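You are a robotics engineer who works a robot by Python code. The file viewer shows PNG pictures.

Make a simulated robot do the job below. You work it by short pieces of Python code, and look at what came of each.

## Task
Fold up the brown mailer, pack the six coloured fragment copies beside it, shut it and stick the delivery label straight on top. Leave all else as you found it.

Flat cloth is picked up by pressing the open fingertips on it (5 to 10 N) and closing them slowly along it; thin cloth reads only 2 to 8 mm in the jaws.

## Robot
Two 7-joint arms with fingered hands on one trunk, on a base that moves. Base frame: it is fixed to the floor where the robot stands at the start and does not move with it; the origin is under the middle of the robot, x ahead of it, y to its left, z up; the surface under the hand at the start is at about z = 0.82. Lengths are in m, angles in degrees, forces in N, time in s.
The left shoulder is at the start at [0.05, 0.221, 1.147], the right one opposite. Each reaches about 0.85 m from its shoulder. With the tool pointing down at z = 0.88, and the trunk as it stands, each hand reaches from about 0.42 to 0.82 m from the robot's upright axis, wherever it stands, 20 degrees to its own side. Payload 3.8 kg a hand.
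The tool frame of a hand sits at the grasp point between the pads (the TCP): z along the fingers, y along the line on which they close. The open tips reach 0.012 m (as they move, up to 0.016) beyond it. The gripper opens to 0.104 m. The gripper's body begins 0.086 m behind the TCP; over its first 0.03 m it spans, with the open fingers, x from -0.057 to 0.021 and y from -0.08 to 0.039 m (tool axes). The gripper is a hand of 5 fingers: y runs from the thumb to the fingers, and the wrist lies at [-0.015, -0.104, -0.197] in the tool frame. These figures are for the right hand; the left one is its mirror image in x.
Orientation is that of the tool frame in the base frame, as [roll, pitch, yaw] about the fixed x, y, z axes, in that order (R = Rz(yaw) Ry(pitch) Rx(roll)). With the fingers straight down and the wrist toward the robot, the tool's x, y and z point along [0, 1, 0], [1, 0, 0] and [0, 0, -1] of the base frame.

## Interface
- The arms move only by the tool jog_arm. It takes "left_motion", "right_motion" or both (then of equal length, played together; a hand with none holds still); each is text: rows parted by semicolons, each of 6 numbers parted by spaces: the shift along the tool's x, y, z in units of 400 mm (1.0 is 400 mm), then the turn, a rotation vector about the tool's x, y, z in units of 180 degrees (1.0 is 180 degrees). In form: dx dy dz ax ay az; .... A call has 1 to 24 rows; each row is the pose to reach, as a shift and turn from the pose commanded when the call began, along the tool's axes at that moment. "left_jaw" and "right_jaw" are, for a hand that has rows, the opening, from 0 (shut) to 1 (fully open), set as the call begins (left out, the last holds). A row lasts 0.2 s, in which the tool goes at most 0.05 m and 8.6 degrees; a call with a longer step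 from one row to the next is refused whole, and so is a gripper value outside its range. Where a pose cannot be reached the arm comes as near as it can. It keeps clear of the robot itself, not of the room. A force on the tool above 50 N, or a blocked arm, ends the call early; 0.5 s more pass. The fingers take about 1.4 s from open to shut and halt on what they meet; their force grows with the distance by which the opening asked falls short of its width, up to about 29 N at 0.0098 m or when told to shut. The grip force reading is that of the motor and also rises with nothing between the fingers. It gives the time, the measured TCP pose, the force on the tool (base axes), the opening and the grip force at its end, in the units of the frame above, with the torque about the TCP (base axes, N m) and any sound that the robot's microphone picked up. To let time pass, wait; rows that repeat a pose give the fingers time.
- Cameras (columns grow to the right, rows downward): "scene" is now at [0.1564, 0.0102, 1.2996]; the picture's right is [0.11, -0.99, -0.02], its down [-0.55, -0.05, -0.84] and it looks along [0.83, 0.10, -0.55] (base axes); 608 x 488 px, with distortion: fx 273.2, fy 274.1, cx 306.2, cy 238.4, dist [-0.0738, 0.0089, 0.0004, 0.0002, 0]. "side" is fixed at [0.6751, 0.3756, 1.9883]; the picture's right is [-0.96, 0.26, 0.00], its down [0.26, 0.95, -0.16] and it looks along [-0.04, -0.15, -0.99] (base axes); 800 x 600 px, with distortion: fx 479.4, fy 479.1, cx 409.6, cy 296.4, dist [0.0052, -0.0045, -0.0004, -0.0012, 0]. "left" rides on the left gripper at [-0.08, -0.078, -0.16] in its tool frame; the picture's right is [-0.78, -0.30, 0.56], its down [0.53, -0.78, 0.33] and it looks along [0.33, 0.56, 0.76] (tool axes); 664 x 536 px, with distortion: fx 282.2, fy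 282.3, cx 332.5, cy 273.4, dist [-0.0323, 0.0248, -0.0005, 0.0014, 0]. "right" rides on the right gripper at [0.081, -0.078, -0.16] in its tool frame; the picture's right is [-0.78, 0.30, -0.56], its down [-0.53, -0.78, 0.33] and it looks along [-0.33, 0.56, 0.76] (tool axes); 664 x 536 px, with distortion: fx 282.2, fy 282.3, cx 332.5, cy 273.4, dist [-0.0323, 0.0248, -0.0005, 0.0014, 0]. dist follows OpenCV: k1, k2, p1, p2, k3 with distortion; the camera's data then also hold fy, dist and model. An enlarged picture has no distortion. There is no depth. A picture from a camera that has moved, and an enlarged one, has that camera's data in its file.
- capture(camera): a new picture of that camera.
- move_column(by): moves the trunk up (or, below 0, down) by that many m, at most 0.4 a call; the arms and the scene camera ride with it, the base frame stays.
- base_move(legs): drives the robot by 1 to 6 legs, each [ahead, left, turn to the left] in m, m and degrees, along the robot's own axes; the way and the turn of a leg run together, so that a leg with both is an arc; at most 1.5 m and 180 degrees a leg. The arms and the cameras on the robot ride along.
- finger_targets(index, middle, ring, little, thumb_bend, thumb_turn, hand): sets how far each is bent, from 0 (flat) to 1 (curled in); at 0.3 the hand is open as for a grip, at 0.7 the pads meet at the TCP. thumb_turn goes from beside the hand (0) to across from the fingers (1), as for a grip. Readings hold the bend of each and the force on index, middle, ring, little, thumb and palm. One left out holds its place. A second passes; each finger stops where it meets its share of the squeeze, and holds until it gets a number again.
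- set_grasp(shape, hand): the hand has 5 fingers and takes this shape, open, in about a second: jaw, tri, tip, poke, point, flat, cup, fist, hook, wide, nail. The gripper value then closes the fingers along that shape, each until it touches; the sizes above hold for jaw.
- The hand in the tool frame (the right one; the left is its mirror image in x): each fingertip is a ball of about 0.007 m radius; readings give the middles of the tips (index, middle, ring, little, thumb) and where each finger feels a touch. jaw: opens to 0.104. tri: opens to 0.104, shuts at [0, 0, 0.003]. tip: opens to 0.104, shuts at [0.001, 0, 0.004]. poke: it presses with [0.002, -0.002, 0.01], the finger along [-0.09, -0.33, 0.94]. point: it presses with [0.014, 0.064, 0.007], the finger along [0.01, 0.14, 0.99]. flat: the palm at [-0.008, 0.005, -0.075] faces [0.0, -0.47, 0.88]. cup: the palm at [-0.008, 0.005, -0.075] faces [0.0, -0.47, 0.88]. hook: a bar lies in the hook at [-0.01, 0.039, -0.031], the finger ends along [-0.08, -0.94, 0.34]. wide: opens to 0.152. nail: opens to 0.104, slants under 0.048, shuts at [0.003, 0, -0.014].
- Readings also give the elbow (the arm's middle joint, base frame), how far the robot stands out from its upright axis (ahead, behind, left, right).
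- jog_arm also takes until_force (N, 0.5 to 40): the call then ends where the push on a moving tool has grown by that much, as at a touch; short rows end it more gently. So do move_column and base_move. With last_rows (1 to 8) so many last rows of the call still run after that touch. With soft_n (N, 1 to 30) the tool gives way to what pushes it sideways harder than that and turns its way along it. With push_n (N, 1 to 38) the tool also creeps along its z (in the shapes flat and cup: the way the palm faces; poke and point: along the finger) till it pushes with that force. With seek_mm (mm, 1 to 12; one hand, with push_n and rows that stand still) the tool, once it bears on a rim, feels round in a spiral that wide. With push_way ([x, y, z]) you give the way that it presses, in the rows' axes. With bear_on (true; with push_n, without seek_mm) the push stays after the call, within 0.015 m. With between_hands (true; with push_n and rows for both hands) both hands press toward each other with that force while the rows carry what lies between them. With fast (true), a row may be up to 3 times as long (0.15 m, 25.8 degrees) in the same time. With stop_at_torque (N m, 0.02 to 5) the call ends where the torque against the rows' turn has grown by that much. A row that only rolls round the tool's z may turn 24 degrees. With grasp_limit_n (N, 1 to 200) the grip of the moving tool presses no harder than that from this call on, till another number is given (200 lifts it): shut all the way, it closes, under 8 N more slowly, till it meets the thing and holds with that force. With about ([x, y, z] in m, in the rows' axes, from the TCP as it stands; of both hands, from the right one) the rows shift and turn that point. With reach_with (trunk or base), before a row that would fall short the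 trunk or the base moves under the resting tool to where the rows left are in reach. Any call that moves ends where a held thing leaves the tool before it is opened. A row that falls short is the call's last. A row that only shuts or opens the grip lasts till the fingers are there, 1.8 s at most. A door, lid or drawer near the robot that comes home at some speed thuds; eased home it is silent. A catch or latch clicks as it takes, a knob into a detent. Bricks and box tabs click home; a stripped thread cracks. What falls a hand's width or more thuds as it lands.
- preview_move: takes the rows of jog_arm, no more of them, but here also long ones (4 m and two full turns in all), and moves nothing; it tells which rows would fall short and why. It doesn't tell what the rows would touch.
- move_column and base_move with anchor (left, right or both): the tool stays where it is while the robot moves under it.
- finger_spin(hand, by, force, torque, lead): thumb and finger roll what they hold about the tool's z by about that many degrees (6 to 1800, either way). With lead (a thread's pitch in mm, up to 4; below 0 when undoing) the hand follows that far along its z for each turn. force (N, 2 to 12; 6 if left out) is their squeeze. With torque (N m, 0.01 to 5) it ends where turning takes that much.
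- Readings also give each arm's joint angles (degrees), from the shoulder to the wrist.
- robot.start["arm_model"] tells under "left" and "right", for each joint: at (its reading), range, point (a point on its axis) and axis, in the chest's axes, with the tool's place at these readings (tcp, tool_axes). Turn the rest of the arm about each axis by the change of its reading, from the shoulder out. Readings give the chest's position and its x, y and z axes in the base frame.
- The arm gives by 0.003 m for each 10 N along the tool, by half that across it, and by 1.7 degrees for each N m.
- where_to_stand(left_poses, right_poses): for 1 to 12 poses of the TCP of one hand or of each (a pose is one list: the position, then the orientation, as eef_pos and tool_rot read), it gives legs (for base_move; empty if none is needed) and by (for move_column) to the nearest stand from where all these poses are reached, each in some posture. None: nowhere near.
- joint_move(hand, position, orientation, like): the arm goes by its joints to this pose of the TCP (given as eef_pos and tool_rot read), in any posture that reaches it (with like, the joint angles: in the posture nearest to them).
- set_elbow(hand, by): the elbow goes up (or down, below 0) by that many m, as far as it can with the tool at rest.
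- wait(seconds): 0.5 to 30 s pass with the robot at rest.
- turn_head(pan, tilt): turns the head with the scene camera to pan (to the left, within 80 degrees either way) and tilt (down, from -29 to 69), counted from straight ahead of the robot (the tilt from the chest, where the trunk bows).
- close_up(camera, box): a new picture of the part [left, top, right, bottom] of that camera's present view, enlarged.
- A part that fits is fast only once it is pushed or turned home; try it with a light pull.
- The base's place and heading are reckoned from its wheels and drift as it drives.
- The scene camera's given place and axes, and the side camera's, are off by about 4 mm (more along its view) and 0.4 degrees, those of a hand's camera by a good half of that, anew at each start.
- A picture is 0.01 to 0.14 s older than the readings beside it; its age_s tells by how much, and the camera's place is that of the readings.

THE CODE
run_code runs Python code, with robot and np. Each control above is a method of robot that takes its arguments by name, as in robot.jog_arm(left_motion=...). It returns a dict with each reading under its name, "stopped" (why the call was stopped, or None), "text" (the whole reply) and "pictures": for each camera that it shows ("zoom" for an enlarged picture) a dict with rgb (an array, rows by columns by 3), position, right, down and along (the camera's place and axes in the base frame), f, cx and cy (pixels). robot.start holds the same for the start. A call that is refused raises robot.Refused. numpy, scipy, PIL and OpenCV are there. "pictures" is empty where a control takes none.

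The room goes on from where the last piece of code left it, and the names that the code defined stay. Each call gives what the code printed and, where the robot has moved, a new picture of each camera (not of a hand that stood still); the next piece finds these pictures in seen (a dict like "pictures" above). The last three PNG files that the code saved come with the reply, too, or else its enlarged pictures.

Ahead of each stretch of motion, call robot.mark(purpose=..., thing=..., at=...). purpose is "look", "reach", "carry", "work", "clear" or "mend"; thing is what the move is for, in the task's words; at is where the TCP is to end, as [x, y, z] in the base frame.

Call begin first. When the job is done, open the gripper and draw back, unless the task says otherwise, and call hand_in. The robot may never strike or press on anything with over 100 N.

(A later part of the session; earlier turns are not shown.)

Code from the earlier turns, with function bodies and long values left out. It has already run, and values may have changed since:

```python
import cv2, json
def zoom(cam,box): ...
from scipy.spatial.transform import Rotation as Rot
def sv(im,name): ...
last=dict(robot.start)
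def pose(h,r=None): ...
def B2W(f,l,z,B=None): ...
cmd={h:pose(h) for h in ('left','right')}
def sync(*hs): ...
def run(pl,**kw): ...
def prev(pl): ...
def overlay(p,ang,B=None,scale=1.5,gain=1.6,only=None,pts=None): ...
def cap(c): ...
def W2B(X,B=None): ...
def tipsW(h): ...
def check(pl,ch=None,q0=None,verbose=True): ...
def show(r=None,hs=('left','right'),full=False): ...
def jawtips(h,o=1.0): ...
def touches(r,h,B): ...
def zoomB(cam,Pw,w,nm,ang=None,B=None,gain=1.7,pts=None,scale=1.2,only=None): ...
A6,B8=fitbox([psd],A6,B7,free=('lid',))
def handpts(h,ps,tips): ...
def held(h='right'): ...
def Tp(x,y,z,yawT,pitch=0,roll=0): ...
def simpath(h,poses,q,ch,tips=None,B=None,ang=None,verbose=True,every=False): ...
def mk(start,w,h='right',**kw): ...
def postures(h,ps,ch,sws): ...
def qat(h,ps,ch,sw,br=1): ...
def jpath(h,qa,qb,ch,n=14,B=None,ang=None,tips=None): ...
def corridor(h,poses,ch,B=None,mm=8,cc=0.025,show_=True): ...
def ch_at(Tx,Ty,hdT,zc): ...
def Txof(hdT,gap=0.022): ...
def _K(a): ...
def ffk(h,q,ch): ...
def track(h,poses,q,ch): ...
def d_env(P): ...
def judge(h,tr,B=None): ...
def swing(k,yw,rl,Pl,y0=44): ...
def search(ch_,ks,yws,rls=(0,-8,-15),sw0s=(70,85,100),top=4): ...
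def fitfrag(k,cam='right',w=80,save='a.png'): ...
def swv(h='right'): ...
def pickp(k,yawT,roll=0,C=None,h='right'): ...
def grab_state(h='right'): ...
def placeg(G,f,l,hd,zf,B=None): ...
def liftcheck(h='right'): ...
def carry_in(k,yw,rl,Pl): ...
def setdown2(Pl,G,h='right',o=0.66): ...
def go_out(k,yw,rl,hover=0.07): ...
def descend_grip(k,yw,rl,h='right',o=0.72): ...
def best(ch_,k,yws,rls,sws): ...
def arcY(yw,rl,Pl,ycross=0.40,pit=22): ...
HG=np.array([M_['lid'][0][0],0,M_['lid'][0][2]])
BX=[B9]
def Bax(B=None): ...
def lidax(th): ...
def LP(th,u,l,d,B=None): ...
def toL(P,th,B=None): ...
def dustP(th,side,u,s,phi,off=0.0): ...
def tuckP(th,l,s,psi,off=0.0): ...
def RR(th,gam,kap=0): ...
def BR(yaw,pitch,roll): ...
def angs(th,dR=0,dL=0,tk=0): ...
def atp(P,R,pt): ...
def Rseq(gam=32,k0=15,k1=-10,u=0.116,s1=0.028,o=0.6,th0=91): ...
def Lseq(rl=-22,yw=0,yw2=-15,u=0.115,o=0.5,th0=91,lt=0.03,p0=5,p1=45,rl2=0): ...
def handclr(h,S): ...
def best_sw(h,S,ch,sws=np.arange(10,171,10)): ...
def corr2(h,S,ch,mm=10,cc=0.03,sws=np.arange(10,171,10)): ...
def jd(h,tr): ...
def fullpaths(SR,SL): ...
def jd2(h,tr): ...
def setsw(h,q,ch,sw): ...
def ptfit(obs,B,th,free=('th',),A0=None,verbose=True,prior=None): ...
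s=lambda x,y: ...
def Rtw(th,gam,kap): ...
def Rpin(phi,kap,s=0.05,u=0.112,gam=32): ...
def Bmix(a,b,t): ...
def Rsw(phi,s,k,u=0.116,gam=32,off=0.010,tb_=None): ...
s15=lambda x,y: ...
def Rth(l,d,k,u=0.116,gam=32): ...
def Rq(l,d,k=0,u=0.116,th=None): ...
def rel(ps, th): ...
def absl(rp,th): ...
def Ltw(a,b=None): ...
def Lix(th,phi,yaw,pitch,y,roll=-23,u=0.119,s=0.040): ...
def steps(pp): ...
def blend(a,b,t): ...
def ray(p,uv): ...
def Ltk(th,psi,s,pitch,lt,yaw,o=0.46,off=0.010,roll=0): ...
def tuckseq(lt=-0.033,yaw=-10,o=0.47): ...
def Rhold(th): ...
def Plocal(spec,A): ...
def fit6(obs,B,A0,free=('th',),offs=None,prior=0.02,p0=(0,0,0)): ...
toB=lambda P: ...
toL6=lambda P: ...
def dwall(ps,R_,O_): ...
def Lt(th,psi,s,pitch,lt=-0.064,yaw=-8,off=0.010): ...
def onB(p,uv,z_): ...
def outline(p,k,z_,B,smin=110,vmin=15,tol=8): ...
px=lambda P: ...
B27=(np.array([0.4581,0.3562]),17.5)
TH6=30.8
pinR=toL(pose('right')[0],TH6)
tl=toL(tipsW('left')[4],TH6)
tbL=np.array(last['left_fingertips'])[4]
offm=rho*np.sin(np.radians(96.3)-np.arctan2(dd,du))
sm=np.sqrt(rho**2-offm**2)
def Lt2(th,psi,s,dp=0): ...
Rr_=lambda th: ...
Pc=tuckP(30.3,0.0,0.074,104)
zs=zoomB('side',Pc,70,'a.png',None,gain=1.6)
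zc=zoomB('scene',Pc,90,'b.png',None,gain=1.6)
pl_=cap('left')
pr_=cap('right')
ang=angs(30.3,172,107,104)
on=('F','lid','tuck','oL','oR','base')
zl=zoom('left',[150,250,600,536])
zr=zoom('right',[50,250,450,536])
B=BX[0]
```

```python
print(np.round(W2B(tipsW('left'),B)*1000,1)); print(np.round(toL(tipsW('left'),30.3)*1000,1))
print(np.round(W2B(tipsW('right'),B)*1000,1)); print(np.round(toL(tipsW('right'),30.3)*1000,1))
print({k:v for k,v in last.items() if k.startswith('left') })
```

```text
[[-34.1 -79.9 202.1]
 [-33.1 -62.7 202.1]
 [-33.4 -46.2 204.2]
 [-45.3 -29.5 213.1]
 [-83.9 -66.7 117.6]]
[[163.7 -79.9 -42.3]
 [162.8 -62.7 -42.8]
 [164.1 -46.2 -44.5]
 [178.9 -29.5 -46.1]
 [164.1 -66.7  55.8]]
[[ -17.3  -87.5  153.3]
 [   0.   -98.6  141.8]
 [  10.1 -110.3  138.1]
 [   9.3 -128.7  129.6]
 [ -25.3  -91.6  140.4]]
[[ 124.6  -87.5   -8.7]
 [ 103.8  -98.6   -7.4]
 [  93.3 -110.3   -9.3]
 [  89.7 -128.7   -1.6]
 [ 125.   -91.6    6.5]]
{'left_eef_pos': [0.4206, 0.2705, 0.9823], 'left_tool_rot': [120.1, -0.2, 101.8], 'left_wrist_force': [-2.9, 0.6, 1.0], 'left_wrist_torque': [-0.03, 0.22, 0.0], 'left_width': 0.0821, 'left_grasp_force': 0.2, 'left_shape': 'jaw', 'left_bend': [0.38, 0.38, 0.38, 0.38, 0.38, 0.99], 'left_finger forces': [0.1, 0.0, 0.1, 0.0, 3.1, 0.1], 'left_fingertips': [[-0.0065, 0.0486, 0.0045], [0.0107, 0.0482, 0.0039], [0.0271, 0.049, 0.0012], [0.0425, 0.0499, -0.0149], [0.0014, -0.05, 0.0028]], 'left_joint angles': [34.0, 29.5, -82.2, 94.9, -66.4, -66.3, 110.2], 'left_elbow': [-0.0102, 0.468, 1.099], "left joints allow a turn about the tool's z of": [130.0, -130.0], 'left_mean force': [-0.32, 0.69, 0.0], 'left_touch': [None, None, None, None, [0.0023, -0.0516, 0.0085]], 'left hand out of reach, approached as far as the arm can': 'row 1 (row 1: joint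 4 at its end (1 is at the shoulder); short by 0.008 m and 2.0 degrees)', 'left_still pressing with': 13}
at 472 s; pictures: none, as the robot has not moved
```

```python
seq=[(28.0,105.5,0.051),(26.2,105,0.050),(24.4,104.5,0.049),(23.0,104,0.048),(22.0,103,0.0475)]
Lp=[Lt2(*s,dp=-1.0*(i+1)) for i,s in enumerate(seq)]; Rp=[Rr_(s[0]) for s in seq]
pl={'left':Lp,'right':Rp}
print(steps([cmd['left']]+Lp),steps([cmd['right']]+Rp))
for ps,s in zip(Lp,seq): print(np.round(W2B(ps[0]+ps[1]@np.array(last['left_fingertips'])[4],B)*1000,1),np.round(W2B(tuckP(s[0],0,0.074,s[1]),B)*1000,1))
t=prev(pl); print(t[:200])
if t.startswith('every row'):
    robot.mark(purpose='work',thing='lid and front tuck flap of the mailer',at=[float(x) for x in Lp[-1][0]])
    r=run(pl,until_force=4); show(r); touches(r,'left',B); touches(r,'right',B)
    print(np.round(W2B(tipsW('left'),B)*1000,1))
```

```text
[(0.005, 1.0), (0.005, 1.0), (0.005, 1.0), (0.003, 1.0), (0.003, 1.0)] [(0.004, 1.1), (0.004, 1.1), (0.004, 1.1), (0.003, 0.9), (0.002, 0.6)]
[-85.  -65.9 113. ] [-74.9  -0.   87.7]
[-86.1 -65.9 108.9] [-75.6   0.   82.8]
[-87.1 -65.9 104.6] [-76.2  -0.   77.8]
[-87.8 -65.9 101.6] [-76.6   0.   74. ]
[-88.8 -65.9  99.4] [-77.7  -0.   71.3]
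every row is in reach
left fingertips at the last pose, as now bent (base frame): [[0.453, 0.272, 1.001], [0.45, 0.289, 1.001], [0.444, 0.304, 1.003], [0.428, 0.317, 1.013], [0.396, 0.267, 0.92]]
righ
t 473.7 stopped: stopped in row 5 (right hand): the force on the tool changed by as much as was asked; the commanded pose now lies on the row's line, as far along as the tool got {}
  left [0.4196, 0.2712, 0.9623] [125.1, 0.1, 101.8] F [-2.9, 0.2, 1.2] w 0.0831 ff [0.0, 0.0, 0.0, 0.1, 3.2, 0.0] q [34, 29, -82, 94, -61, -65, 109] elbT [0.051, 0.466, 1.104]
  right [0.4671, 0.2614, 0.9555] [118.4, -30.8, 159.0] F [3.6, 0.2, 1.3] w 0.0001 ff [12.3, 6.6, 1.5, 0.1, 18.6, 0.0] q [44, 31, -83, 65, 50, 39, 39] elbT [0.214, -0.198, 1.135]
  >> ['stops so far: 1', "stopped in row 5 (right hand): the force on the tool changed by as much as was asked; the commanded pose now lies on the row's line, as far along as the tool got"]
  touch left 4 [-0.0826 -0.0676  0.0988] 3.2
  touch right 0 [-0.0225 -0.0881  0.1327] 12.3
  touch right 1 [-0.0091 -0.0949  0.1275] 6.6
  touch right 2 [ 0.0008 -0.106   0.1228] 1.5
  touch right 4 [-0.0282 -0.0903  0.1297] 18.6
[[-31.4 -79.  179.5]
 [-30.5 -61.8 179.5]
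 [-30.6 -45.4 181.7]
 [-41.6 -28.8 191.6]
 [-87.3 -68.1 100.2]]
at 474 s; pictures: scene, right, left, side
```

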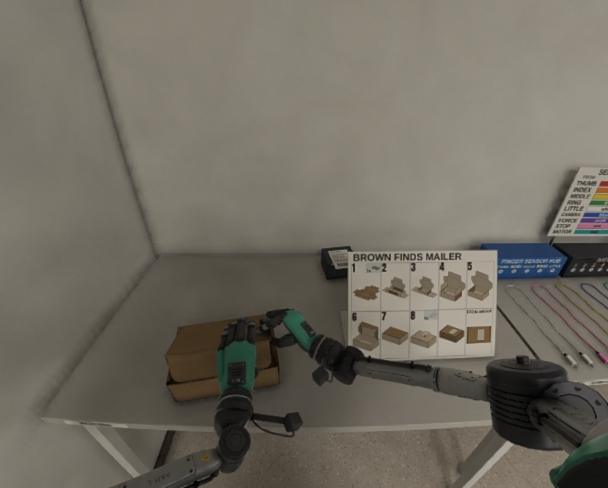

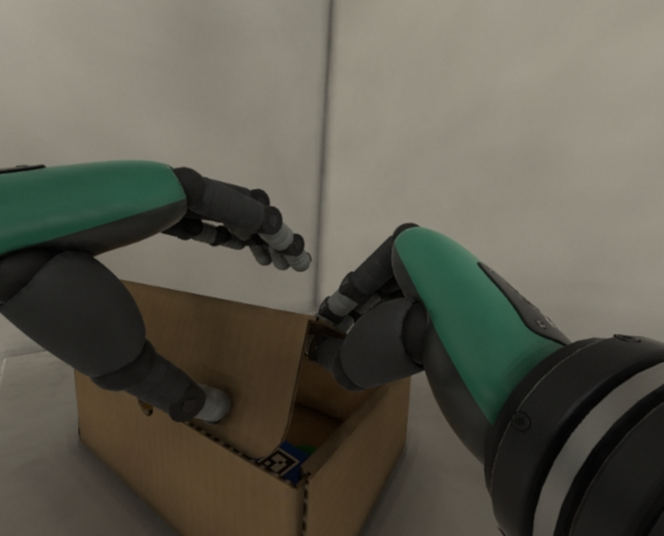

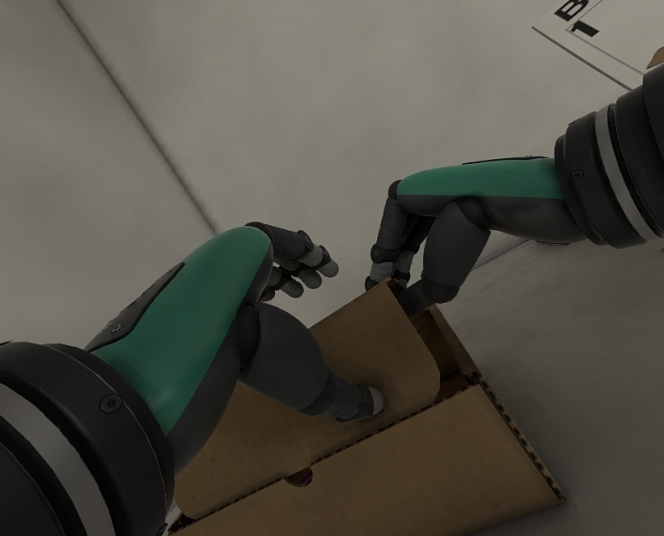

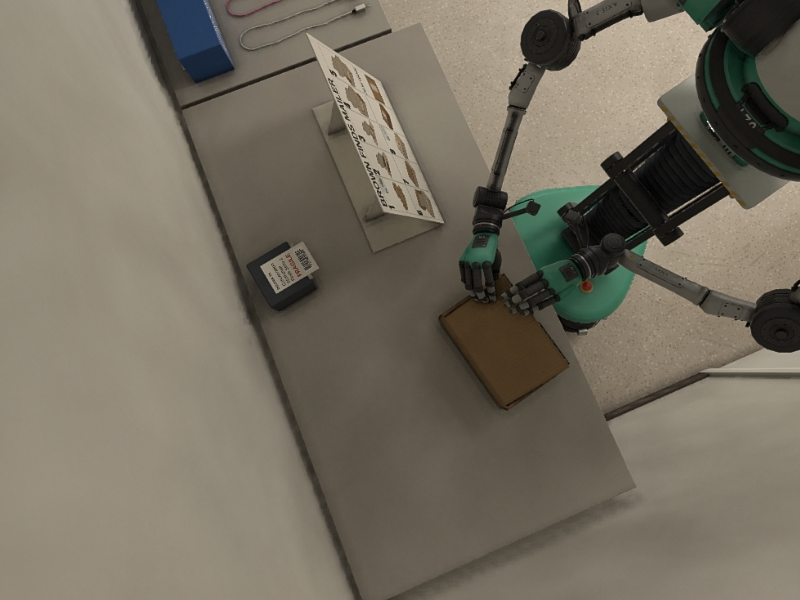

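```python
ang=angs(23,172,107,103)
zl=zoom('left',[130,270,570,536]); zr=zoom('right',[50,260,450,536])
sv(np.hstack([overlay(zl,None,B,scale=1.3,gain=2.0),overlay(zr,None,B,scale=1.3,gain=2.0)]),'a.png')
sv(np.hstack([overlay(zl,ang,B,scale=1.3,only=on,gain=2),overlay(zr,ang,B,scale=1.3,only=on,gain=2)]),'b.png')
zc=zoomB('scene',tuckP(23,0,0.06,103),70,'c.png',None,gain=1.8,scale=1.6)
print(last['right_wrist_force'],last['right_wrist_torque'],last.get('right_mean force'))
```

```text
[3.6, 0.2, 1.3] [0.04, -0.23, -0.02] [0.41, -0.95, 0.33]
at 474 s; pictures: a.png, b.png, c.png
```

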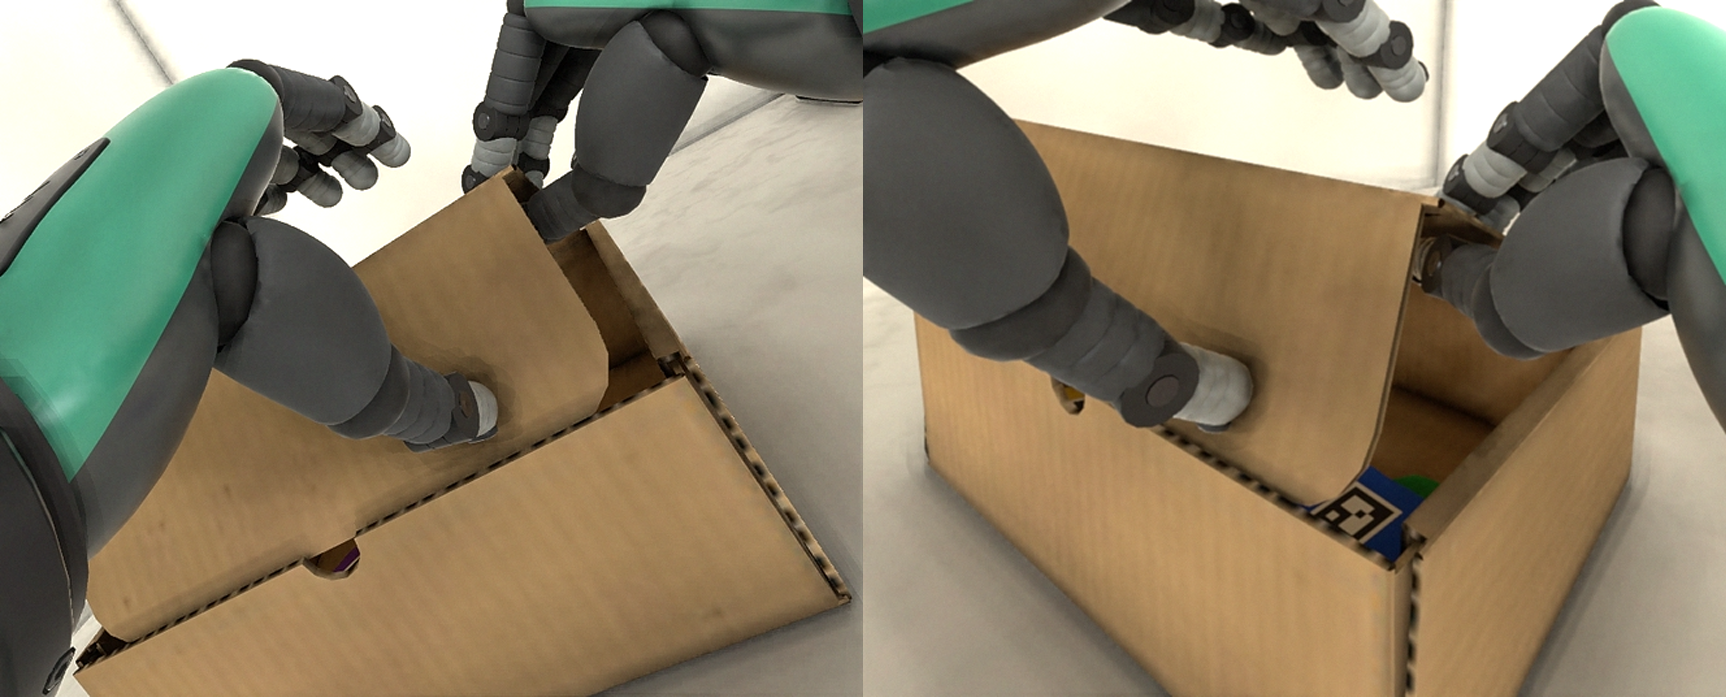

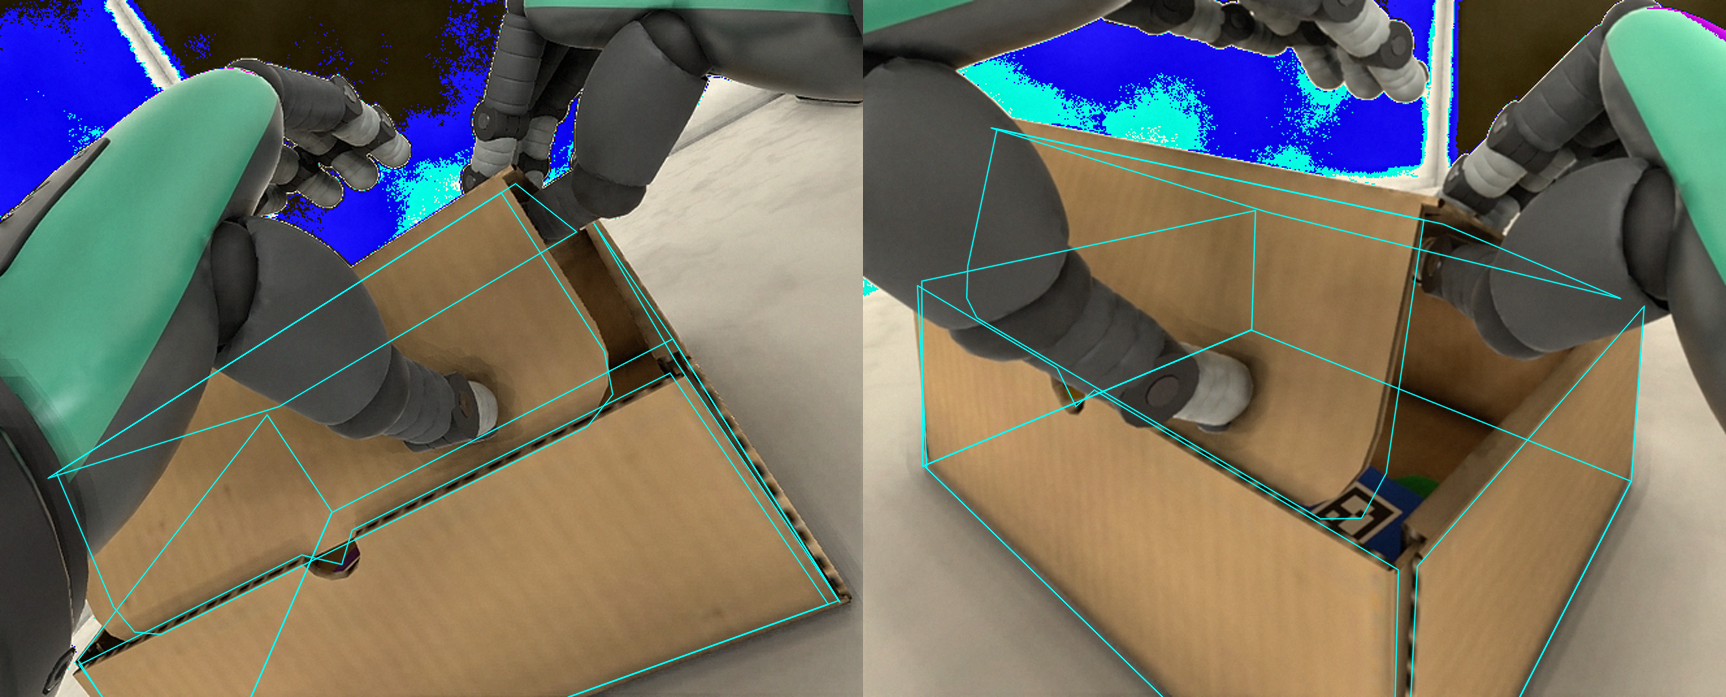

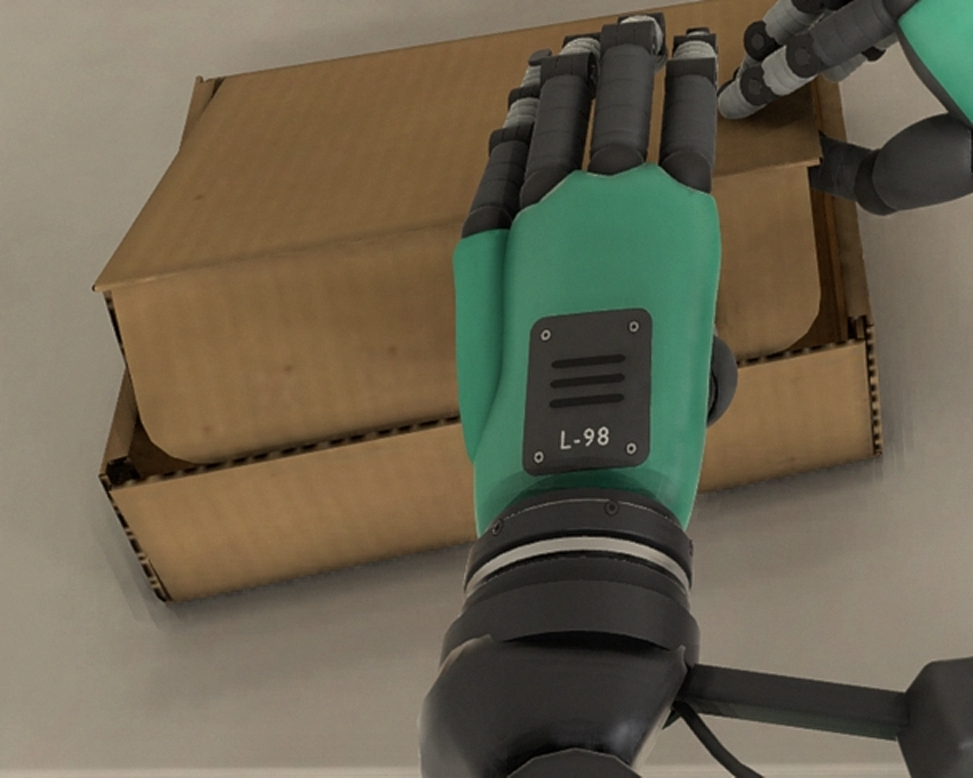

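```python
ths=np.arange(20,25,0.1); e=[np.linalg.norm(Rr_(t)[0]-cmd['right'][0]) for t in ths]; th0=ths[np.argmin(e)]; print('th0',th0,min(e))
B28=(B2W(-0.003,0.001,0,B=B27)[:2],17.5)
tp=np.array(last['left_fingertips']); fm=tp[1]; tbm=tp[4]
# real lid angle from right-hand touches
p,R=pose('right')
for i in (0,1,2):
    X=W2B(p+R@np.array(last['right_touch'][i]),B28)-HG; print(i,np.degrees(np.arctan2(X[2],-X[0])-0.0015/np.hypot(X[0],X[2])))
dTH=24.5-th0
thE=20.7
def Lf(th,u,l,d,pitch,yaw=-5.7): return atp(LP(th,u,l,d,B=B28),BR(yaw,pitch,0),fm)
print(np.round(cmd['left'][1]-BR(-5.7,55,0),3))
E=Lf(thE,0.138,-0.010,-0.0095,42)
print('thumb end',np.round(W2B(E[0]+E[1]@tbm,B28)*1000,1),np.round(toL(E[0]+tp@E[1].T,thE,B28)*1000,1))
a1=Lt2(21.0,103,0.0465,dp=-6); a2=Lt2(20.0,102.5,0.0455,dp=-7)
def Lth(f,l,z,pitch,yaw=-5.7): return atp(B2W(f,l,z,B=B28),BR(yaw,pitch,0),tbm)
print([np.round(W2B(a[0]+a[1]@tbm,B28)*1000,1) for a in (cmd['left'],a1,a2)])
```

```text
th0 24.000000000000057 0.0018615559841800259
0 24.527282998517702
1 24.973554719408106
2 24.94274434247755
[[ 0.     0.001 -0.001]
 [-0.     0.002 -0.001]
 [-0.002 -0.001 -0.001]]
thumb end [-112.8  -14.5   75.9] [[138.9 -27.2  -9. ]
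 [138.  -10.   -9.5]
 [138.5   6.4 -12. ]
 [150.9  22.8 -20.8]
 [183.4 -14.5  76.9]]
[array([-84.3, -69.1, 100.2]), array([-84.8, -69.4,  97.8]), array([-85.3, -69.4,  96. ])]
at 474 s; pictures: none, as the robot has not moved
```

```python
def Rinc(ps0,th_from,th_to,Bq):
    H=B2W(*HG,B=Bq); ax=Bax()[:,1]
    # opening raises the lid front: rotation about +l by (th_to-th_from)
    Q=Rot.from_rotvec(np.radians(th_to-th_from)*ax).as_matrix()
    return (H+Q@(ps0[0]-H),Rot.from_rotvec(np.radians(0.62*(th_to-th_from))*ax).as_matrix()@ps0[1])
R0c=cmd['right']
thr=[23.2,22.0,21.2,20.8,20.8,20.8]
Rp=[Rinc(R0c,24.8,t,B28) for t in thr]
E=Lf(20.8,0.138,-0.010,-0.0095,42)
Lp=[Lth(-0.0853,-0.069,0.0962,54.5),Lth(-0.096,-0.067,0.096,53),Lth(-0.107,-0.055,0.095,50),Lth(-0.113,-0.034,0.088,46),Lth(-0.1135,-0.019,0.080,43),E]
pl={'left':Lp,'right':Rp}
print(steps([cmd['left']]+Lp),steps([cmd['right']]+Rp))
def hh(psL,psR,tl_,tr_):
    A,ra,na=handpts('left',psL,tl_); Bq,rb,nb=handpts('right',psR,tr_)
    D=np.linalg.norm(A[:,None]-Bq[None],axis=2)-ra[:,None]-rb[None]; i,j=np.unravel_index(D.argmin(),D.shape); return int(D.min()*1000),str(na[i]),str(nb[j])
tr=np.array(last['right_fingertips'])
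print(hh(cmd['left'],cmd['right'],tp,tr))
for a,b,t in zip(Lp,Rp,thr): print(hh(a,b,tp,tr),np.round(toL(a[0]+tp[:3]@a[1].T,t,B28)*1000).tolist(),np.round(W2B(b[0],B28)*1000,1))
print(prev(pl)[:300])
```

```text
[(0.004, 0.4), (0.01, 1.5), (0.015, 3.0), (0.023, 4.0), (0.018, 3.0), (0.006, 1.0)] [(0.003, 1.0), (0.002, 0.7), (0.002, 0.5), (0.001, 0.2), (0.0, 0.0), (0.0, 0.0)]
(20, 'f0', 'f0')
(19, 'f0', 'f0') [[142.0, -80.0, -39.0], [141.0, -63.0, -40.0], [142.0, -46.0, -42.0]] [-18.3 -94.1 132.6]
(23, 'f0', 'f0') [[148.0, -78.0, -37.0], [147.0, -61.0, -38.0], [148.0, -45.0, -40.0]] [-19.4 -94.1 130.4]
(32, 'f0', 'f0') [[153.0, -67.0, -33.0], [152.0, -50.0, -34.0], [153.0, -33.0, -36.0]] [-20.  -94.1 128.9]
(42, 'f0', 'f0') [[149.0, -46.0, -23.0], [149.0, -29.0, -23.0], [149.0, -13.0, -26.0]] [-20.3 -94.1 128.2]
(49, 'f0', 'f0') [[142.0, -32.0, -13.0], [142.0, -14.0, -14.0], [142.0, 2.0, -16.0]] [-20.3 -94.1 128.2]
(51, 'f0', 'f0') [[139.0, -27.0, -9.0], [138.0, -10.0, -9.0], [139.0, 6.0, -12.0]] [-20.3 -94.1 128.2]
every row is in reach
left fingertips at the last pose, as now bent (base frame): [[0.426, 0.319, 0.962], [0.422, 0.335, 0.962], [0.417, 0.351, 0.964], [0.404, 0.364, 0.976], [0.353, 0.308, 0.896]]
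right fingertips at the last pose, as now bent (base frame): [[0.461, 0.264, 0.949], [0.476, 0.261, 0.
at 474 s; pictures: scene, side
```

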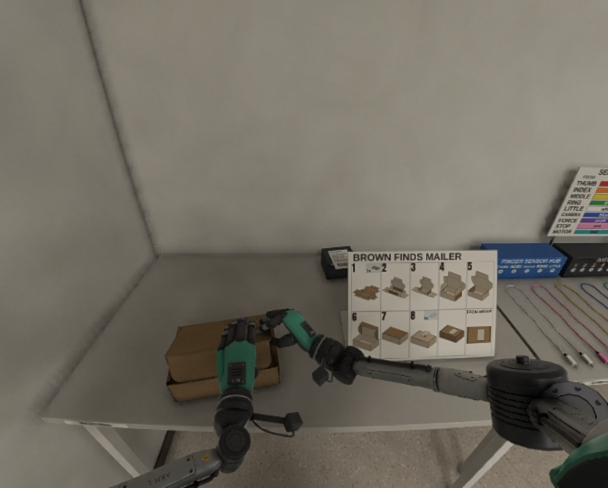

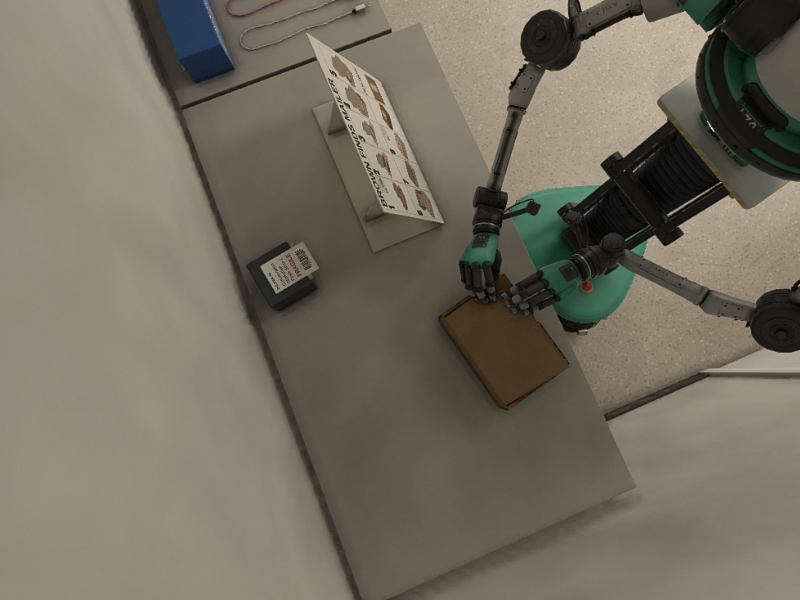

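```python
BX[0]=B28; B=B28
handclr('left',[dict(ps=a,A=angs(t,172,100,97),o=0.8) for a,t in zip(Lp[2:],thr[2:])])
robot.mark(purpose='work',thing='lid of the mailer (tuck flap into the box)',at=[float(x) for x in Lp[-1][0]])
r=run(pl); show(r); touches(r,'left',B); touches(r,'right',B)
print(np.round(toL(tipsW('left'),20.8,B)*1000,1))
zl=zoom('left',[130,270,570,536]); zr=zoom('right',[50,260,450,536])
ang=angs(20.8,172,100,97)
sv(np.hstack([overlay(zl,ang,B,scale=1.3,only=on,gain=1.8),overlay(zr,ang,B,scale=1.3,only=on,gain=1.8)]),'b.png')
zc=zoomB('scene',tuckP(21,0,0.06,103),70,'c.png',None,gain=1.8,scale=1.6)
```

```text
[0.429 0.226 0.955] wr [0.21 0.22 1.  ] {'F': (16, 'thumb'), 'tuck': (19, 'thumb'), 'lid': (25, 'f0'), 'dR': (34, 'f0')}
   [0.422 0.246 0.946] wr [0.21 0.24 1.01] {'lid': (15, 'f0'), 'F': (18, 'thumb'), 'tuck': (19, 'f0'), 'dR': (28, 'f0')}
   [0.421 0.261 0.936] wr [0.21 0.26 1.01] {'lid': (5, 'f0'), 'tuck': (15, 'f0'), 'F': (18, 'thumb'), 'dR': (22, 'f0')}
   [0.421 0.266 0.932] wr [0.21 0.26 1.01] {'lid': (1, 'f0'), 'tuck': (13, 'f0'), 'F': (18, 'thumb'), 'dR': (20, 'f0')}
t 475.5 stopped: None {}
  left [0.3856, 0.3163, 0.9316] [137.5, -0.1, 101.7] F [0.2, -1.1, 2.3] w 0.0829 ff [0.8, 0.6, 0.0, 0.1, 0.1, 0.0] q [32, 40, -80, 103, -48, -59, 103] elbT [0.022, 0.51, 1.121]
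  right [0.4628, 0.2584, 0.9507] [117.0, -29.6, 159.4] F [-0.6, -0.6, 3.9] w 0.0001 ff [12.5, 7.6, 1.8, 0.0, 17.8, 0.0] q [43, 30, -83, 63, 49, 42, 38] elbT [0.208, -0.197, 1.131]
  >> ['stops so far: 1']
  touch left 0 [-0.0425 -0.028   0.1373] 0.8
  touch left 1 [-0.0403 -0.0111  0.1368] 0.6
  touch right 0 [-0.0257 -0.088   0.1296] 12.5
  touch right 1 [-0.0103 -0.0969  0.1218] 7.6
  touch right 2 [-0.0003 -0.1084  0.1184] 1.8
  touch right 4 [-0.0306 -0.0919  0.1249] 17.8
[[138.8 -26.8 -11.7]
 [137.6 -10.5 -10.1]
 [138.1   5.9 -12.7]
 [150.6  22.3 -21.3]
 [184.  -13.3  78.3]]
at 475 s; pictures: scene, right, left, side, b.png, c.png
```

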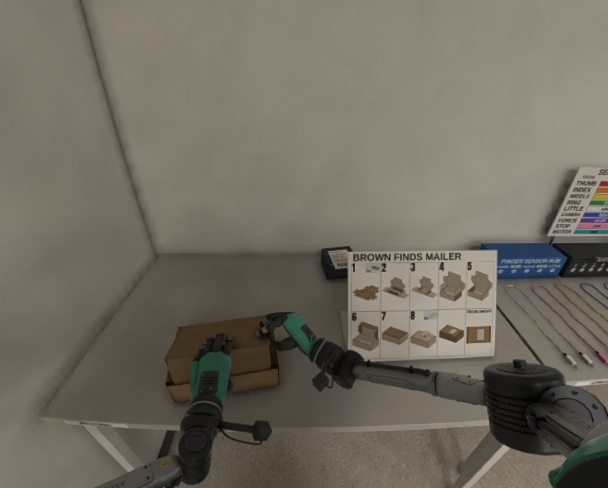

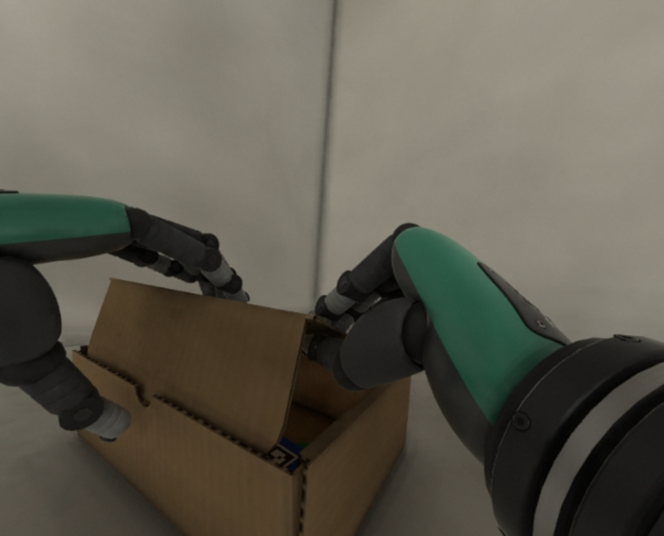

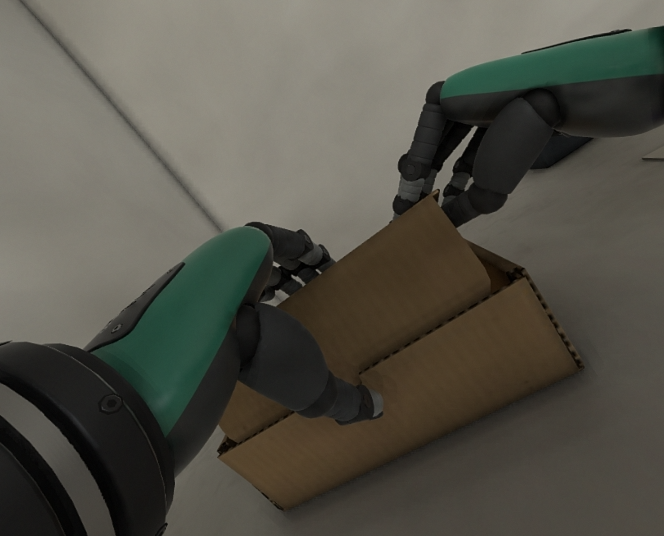

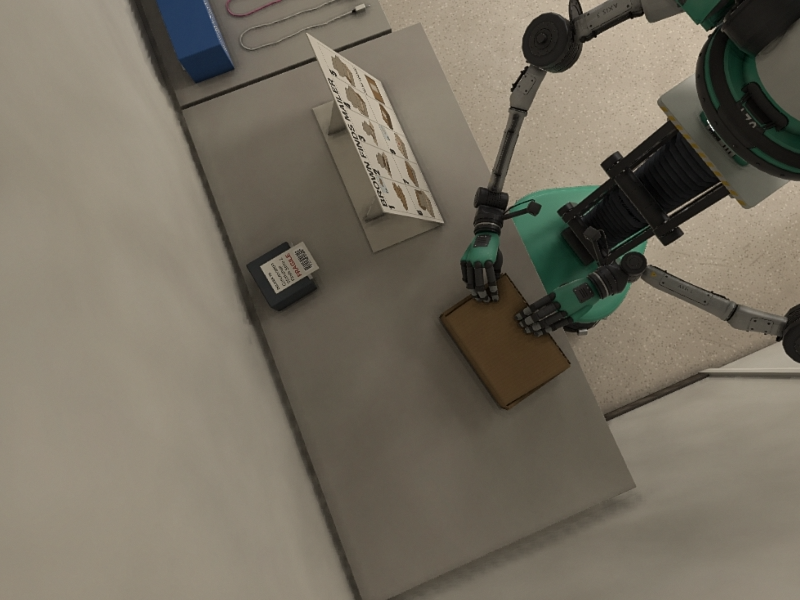

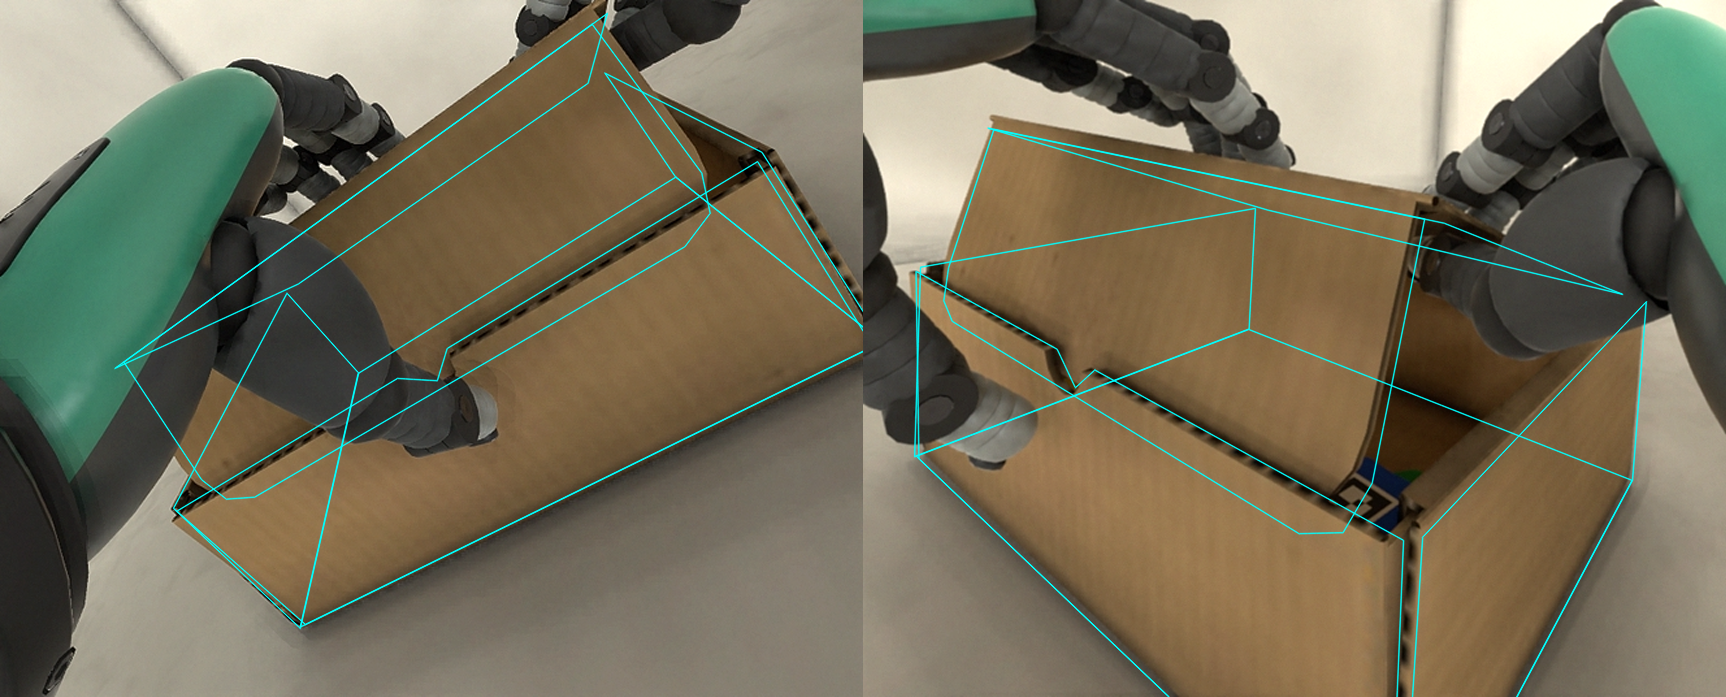

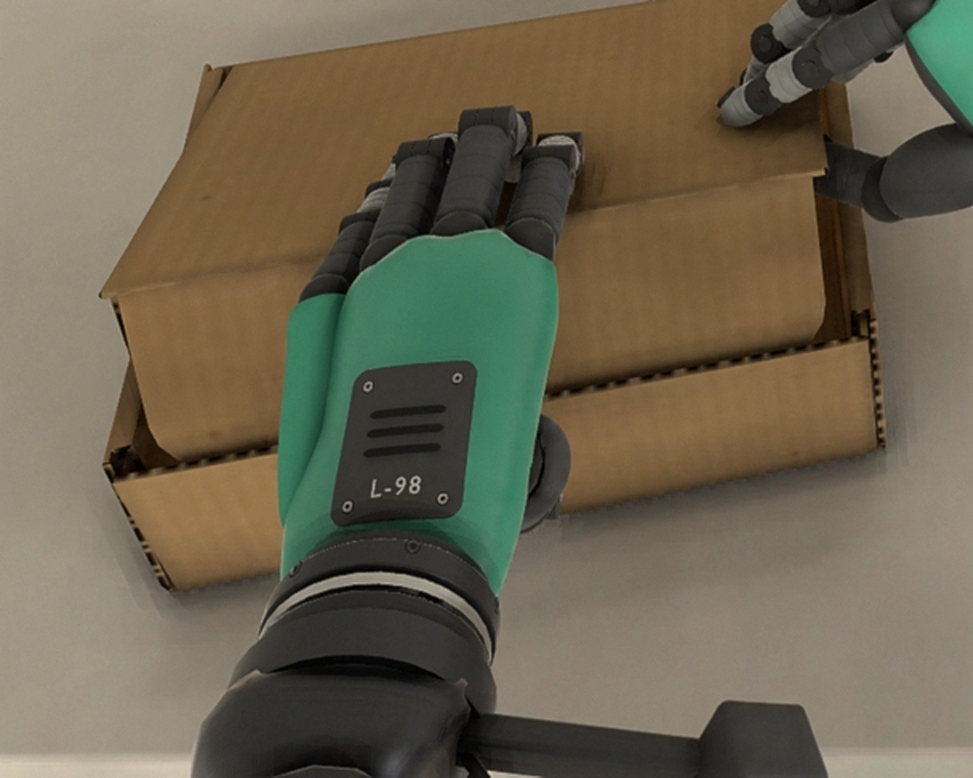

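```python
thn=22.4
U,L_,N_=[Bax()@a for a in lidax(thn)]
sync('right'); c0=cmd['right']
print(np.round(toL(tipsW('right'),thn,B)*1000,1))
offs=[(0,0,0),(0,-0.004,0),(0.001,-0.011,0),(0.002,-0.022,0),(0.005,-0.042,0),(0.012,-0.068,-0.002),(0.018,-0.082,-0.004)]
Rp=[(c0[0]+a*U+b*L_+c*N_,c0[1]) for a,b,c in offs]
handclr('right',[dict(ps=a,A=angs(thn,172,100,97),o=o) for a,o in zip(Rp,[0.05,0.15,0.3,0.3,0.3,0.3,0.3])])
for a in Rp[2:]: print(np.round(toL(a[0]+jawtips('right',0.3)@a[1].T,thn,B)*1000).tolist())
pl={'right':Rp}; print(prev(pl)[:100])
```

```text
[[ 121.5  -88.5   -4.2]
 [ 105.1  -96.9   -5.5]
 [  92.6 -108.8   -6.4]
 [  90.3 -128.4    3. ]
 [ 122.2  -93.    10.1]]
   [0.492 0.198 0.951] wr [ 0.4  -0.    0.94] {'dR': (-5, 'thumb'), 'lid': (-2, 'thumb'), 'tuck': (10, 'thumb'), 'oR': (24, 'thumb'), 'iR': (25, 'thumb'), 'F': (34, 'thumb')}
   [0.492 0.194 0.951] wr [ 0.4  -0.01  0.94] {'dR': (0, 'thumb'), 'lid': (3, 'thumb'), 'tuck': (13, 'thumb'), 'oR': (21, 'thumb'), 'iR': (22, 'thumb'), 'F': (30, 'thumb')}
   [0.493 0.187 0.951] wr [ 0.4  -0.02  0.94] {'dR': (9, 'thumb'), 'lid': (11, 'thumb'), 'tuck': (16, 'thumb'), 'oR': (19, 'thumb'), 'iR': (19, 'thumb'), 'F': (27, 'thumb')}
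   [0.494 0.176 0.951] wr [ 0.4  -0.03  0.94] {'dR': (10, 'thumb'), 'lid': (11, 'thumb'), 'oR': (20, 'thumb'), 'iR': (20, 'thumb'), 'tuck': (22, 'thumb'), 'F': (32, 'thumb')}
   [0.494 0.156 0.953] wr [ 0.4  -0.05  0.94] {'lid': (19, 'thumb'), 'dR': (19, 'thumb'), 'oR': (23, 'thumb'), 'iR': (25, 'thumb'), 'tuck': (32, 'thumb')}
   [0.494 0.13  0.957] wr [ 0.4  -0.07  0.95] {}
   [0.491 0.115 0.961] wr [ 0.4  -0.09  0.95] {}
[[116.0, -98.0, -25.0], [101.0, -107.0, -22.0], [90.0, -119.0, -20.0], [84.0, -139.0, -21.0], [124.0, -106.0, 20.0]]
[[117.0, -109.0, -25.0], [102.0, -118.0, -22.0], [91.0, -130.0, -20.0], [85.0, -150.0, -21.0], [125.0, -117.0, 20.0]]
[[120.0, -129.0, -25.0], [105.0, -138.0, -22.0], [94.0, -150.0, -20.0], [88.0, -170.0, -21.0], [128.0, -137.0, 20.0]]
[[127.0, -155.0, -27.0], [112.0, -164.0, -24.0], [101.0, -176.0, -22.0], [95.0, -196.0, -23.0], [135.0, -163.0, 18.0]]
[[133.0, -169.0, -29.0], [118.0, -178.0, -26.0], [107.0, -190.0, -24.0], [101.0, -210.0, -25.0], [141.0, -177.0, 16.0]]
every row is in reach
right fingertips at the last pose, as now bent (base frame): [[0.469, 0.182, 0
at 475 s; pictures: scene, side
```

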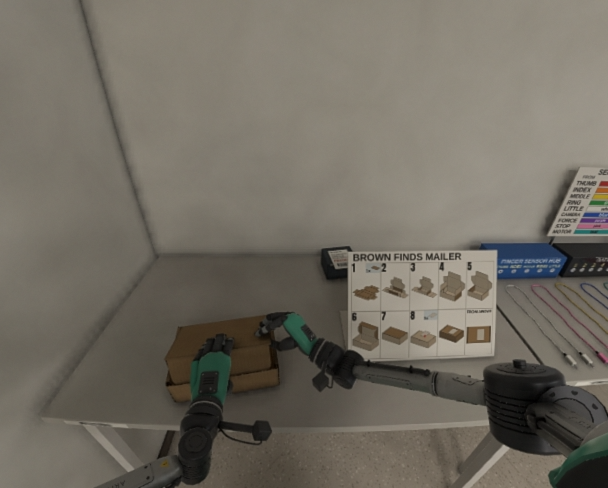

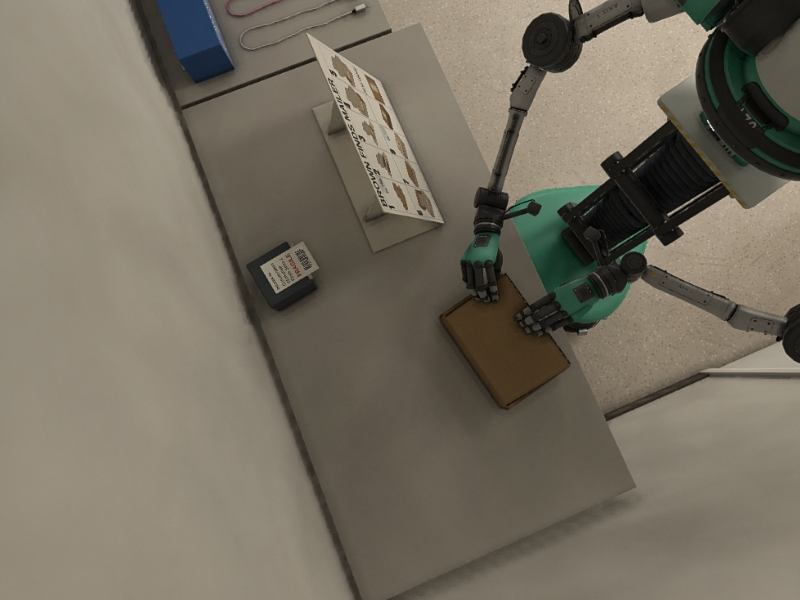

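```python
check(pl)
robot.mark(purpose='clear',thing='right side flap and lid of the mailer',at=[float(x) for x in Rp[-1][0]])
r=run(pl,right_jaw=0.32); show(r); touches(r,'left',B); touches(r,'right',B)
zl=zoom('left',[130,150,620,536]); zr=zoom('right',[50,230,480,536])
ang=angs(22.4,90,90,97)
sv(np.hstack([overlay(zl,ang,B,scale=1.3,only=on,gain=1.8),overlay(zr,None,B,scale=1.3,only=on,gain=1.8)]),'b.png')
zc=zoomB('scene',tuckP(21,0,0.06,103),70,'c.png',None,gain=1.8,scale=1.6)
```

```text
7 rows {'ik_right': (-0.0, 6, 0.0), 'lim_right': (52.938, 0), 'wall': (0.182, 0, 'left', 'elbow'), 'backwall': (0.472, 4, 'right', 'f2'), 'card': (0.064, 6, 'right', 'palm2'), 'table': (0.077, 0, 'right', 'j6'), 'hands': (0.051, 0, 'f0', 'f0')} {'right': [44, 42, -85, 70, 47, 46, 43]}
t 480.2 stopped: None {}
  left [0.386, 0.3168, 0.9312] [137.5, -0.1, 101.8] F [1.0, 0.3, 2.4] w 0.0835 ff [1.9, 0.6, 0.1, 0.1, 0.0, 0.0] q [32, 40, -80, 103, -48, -59, 103] elbT [0.019, 0.508, 1.119]
  right [0.4723, 0.1753, 0.9591] [117.8, -29.8, 158.8] F [-0.5, -0.4, -0.1] w 0.0352 ff [0.1, 0.0, 0.0, 0.0, 0.0, 0.0] q [42, 43, -84, 71, 46, 45, 44] elbT [0.198, -0.255, 1.153]
  >> ['stops so far: 1']
  touch left 0 [-0.0416 -0.0263  0.1366] 1.9
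  touch left 1 [-0.0396 -0.0096  0.1345] 0.6
at 480 s; pictures: scene, right, side, b.png, c.png
```

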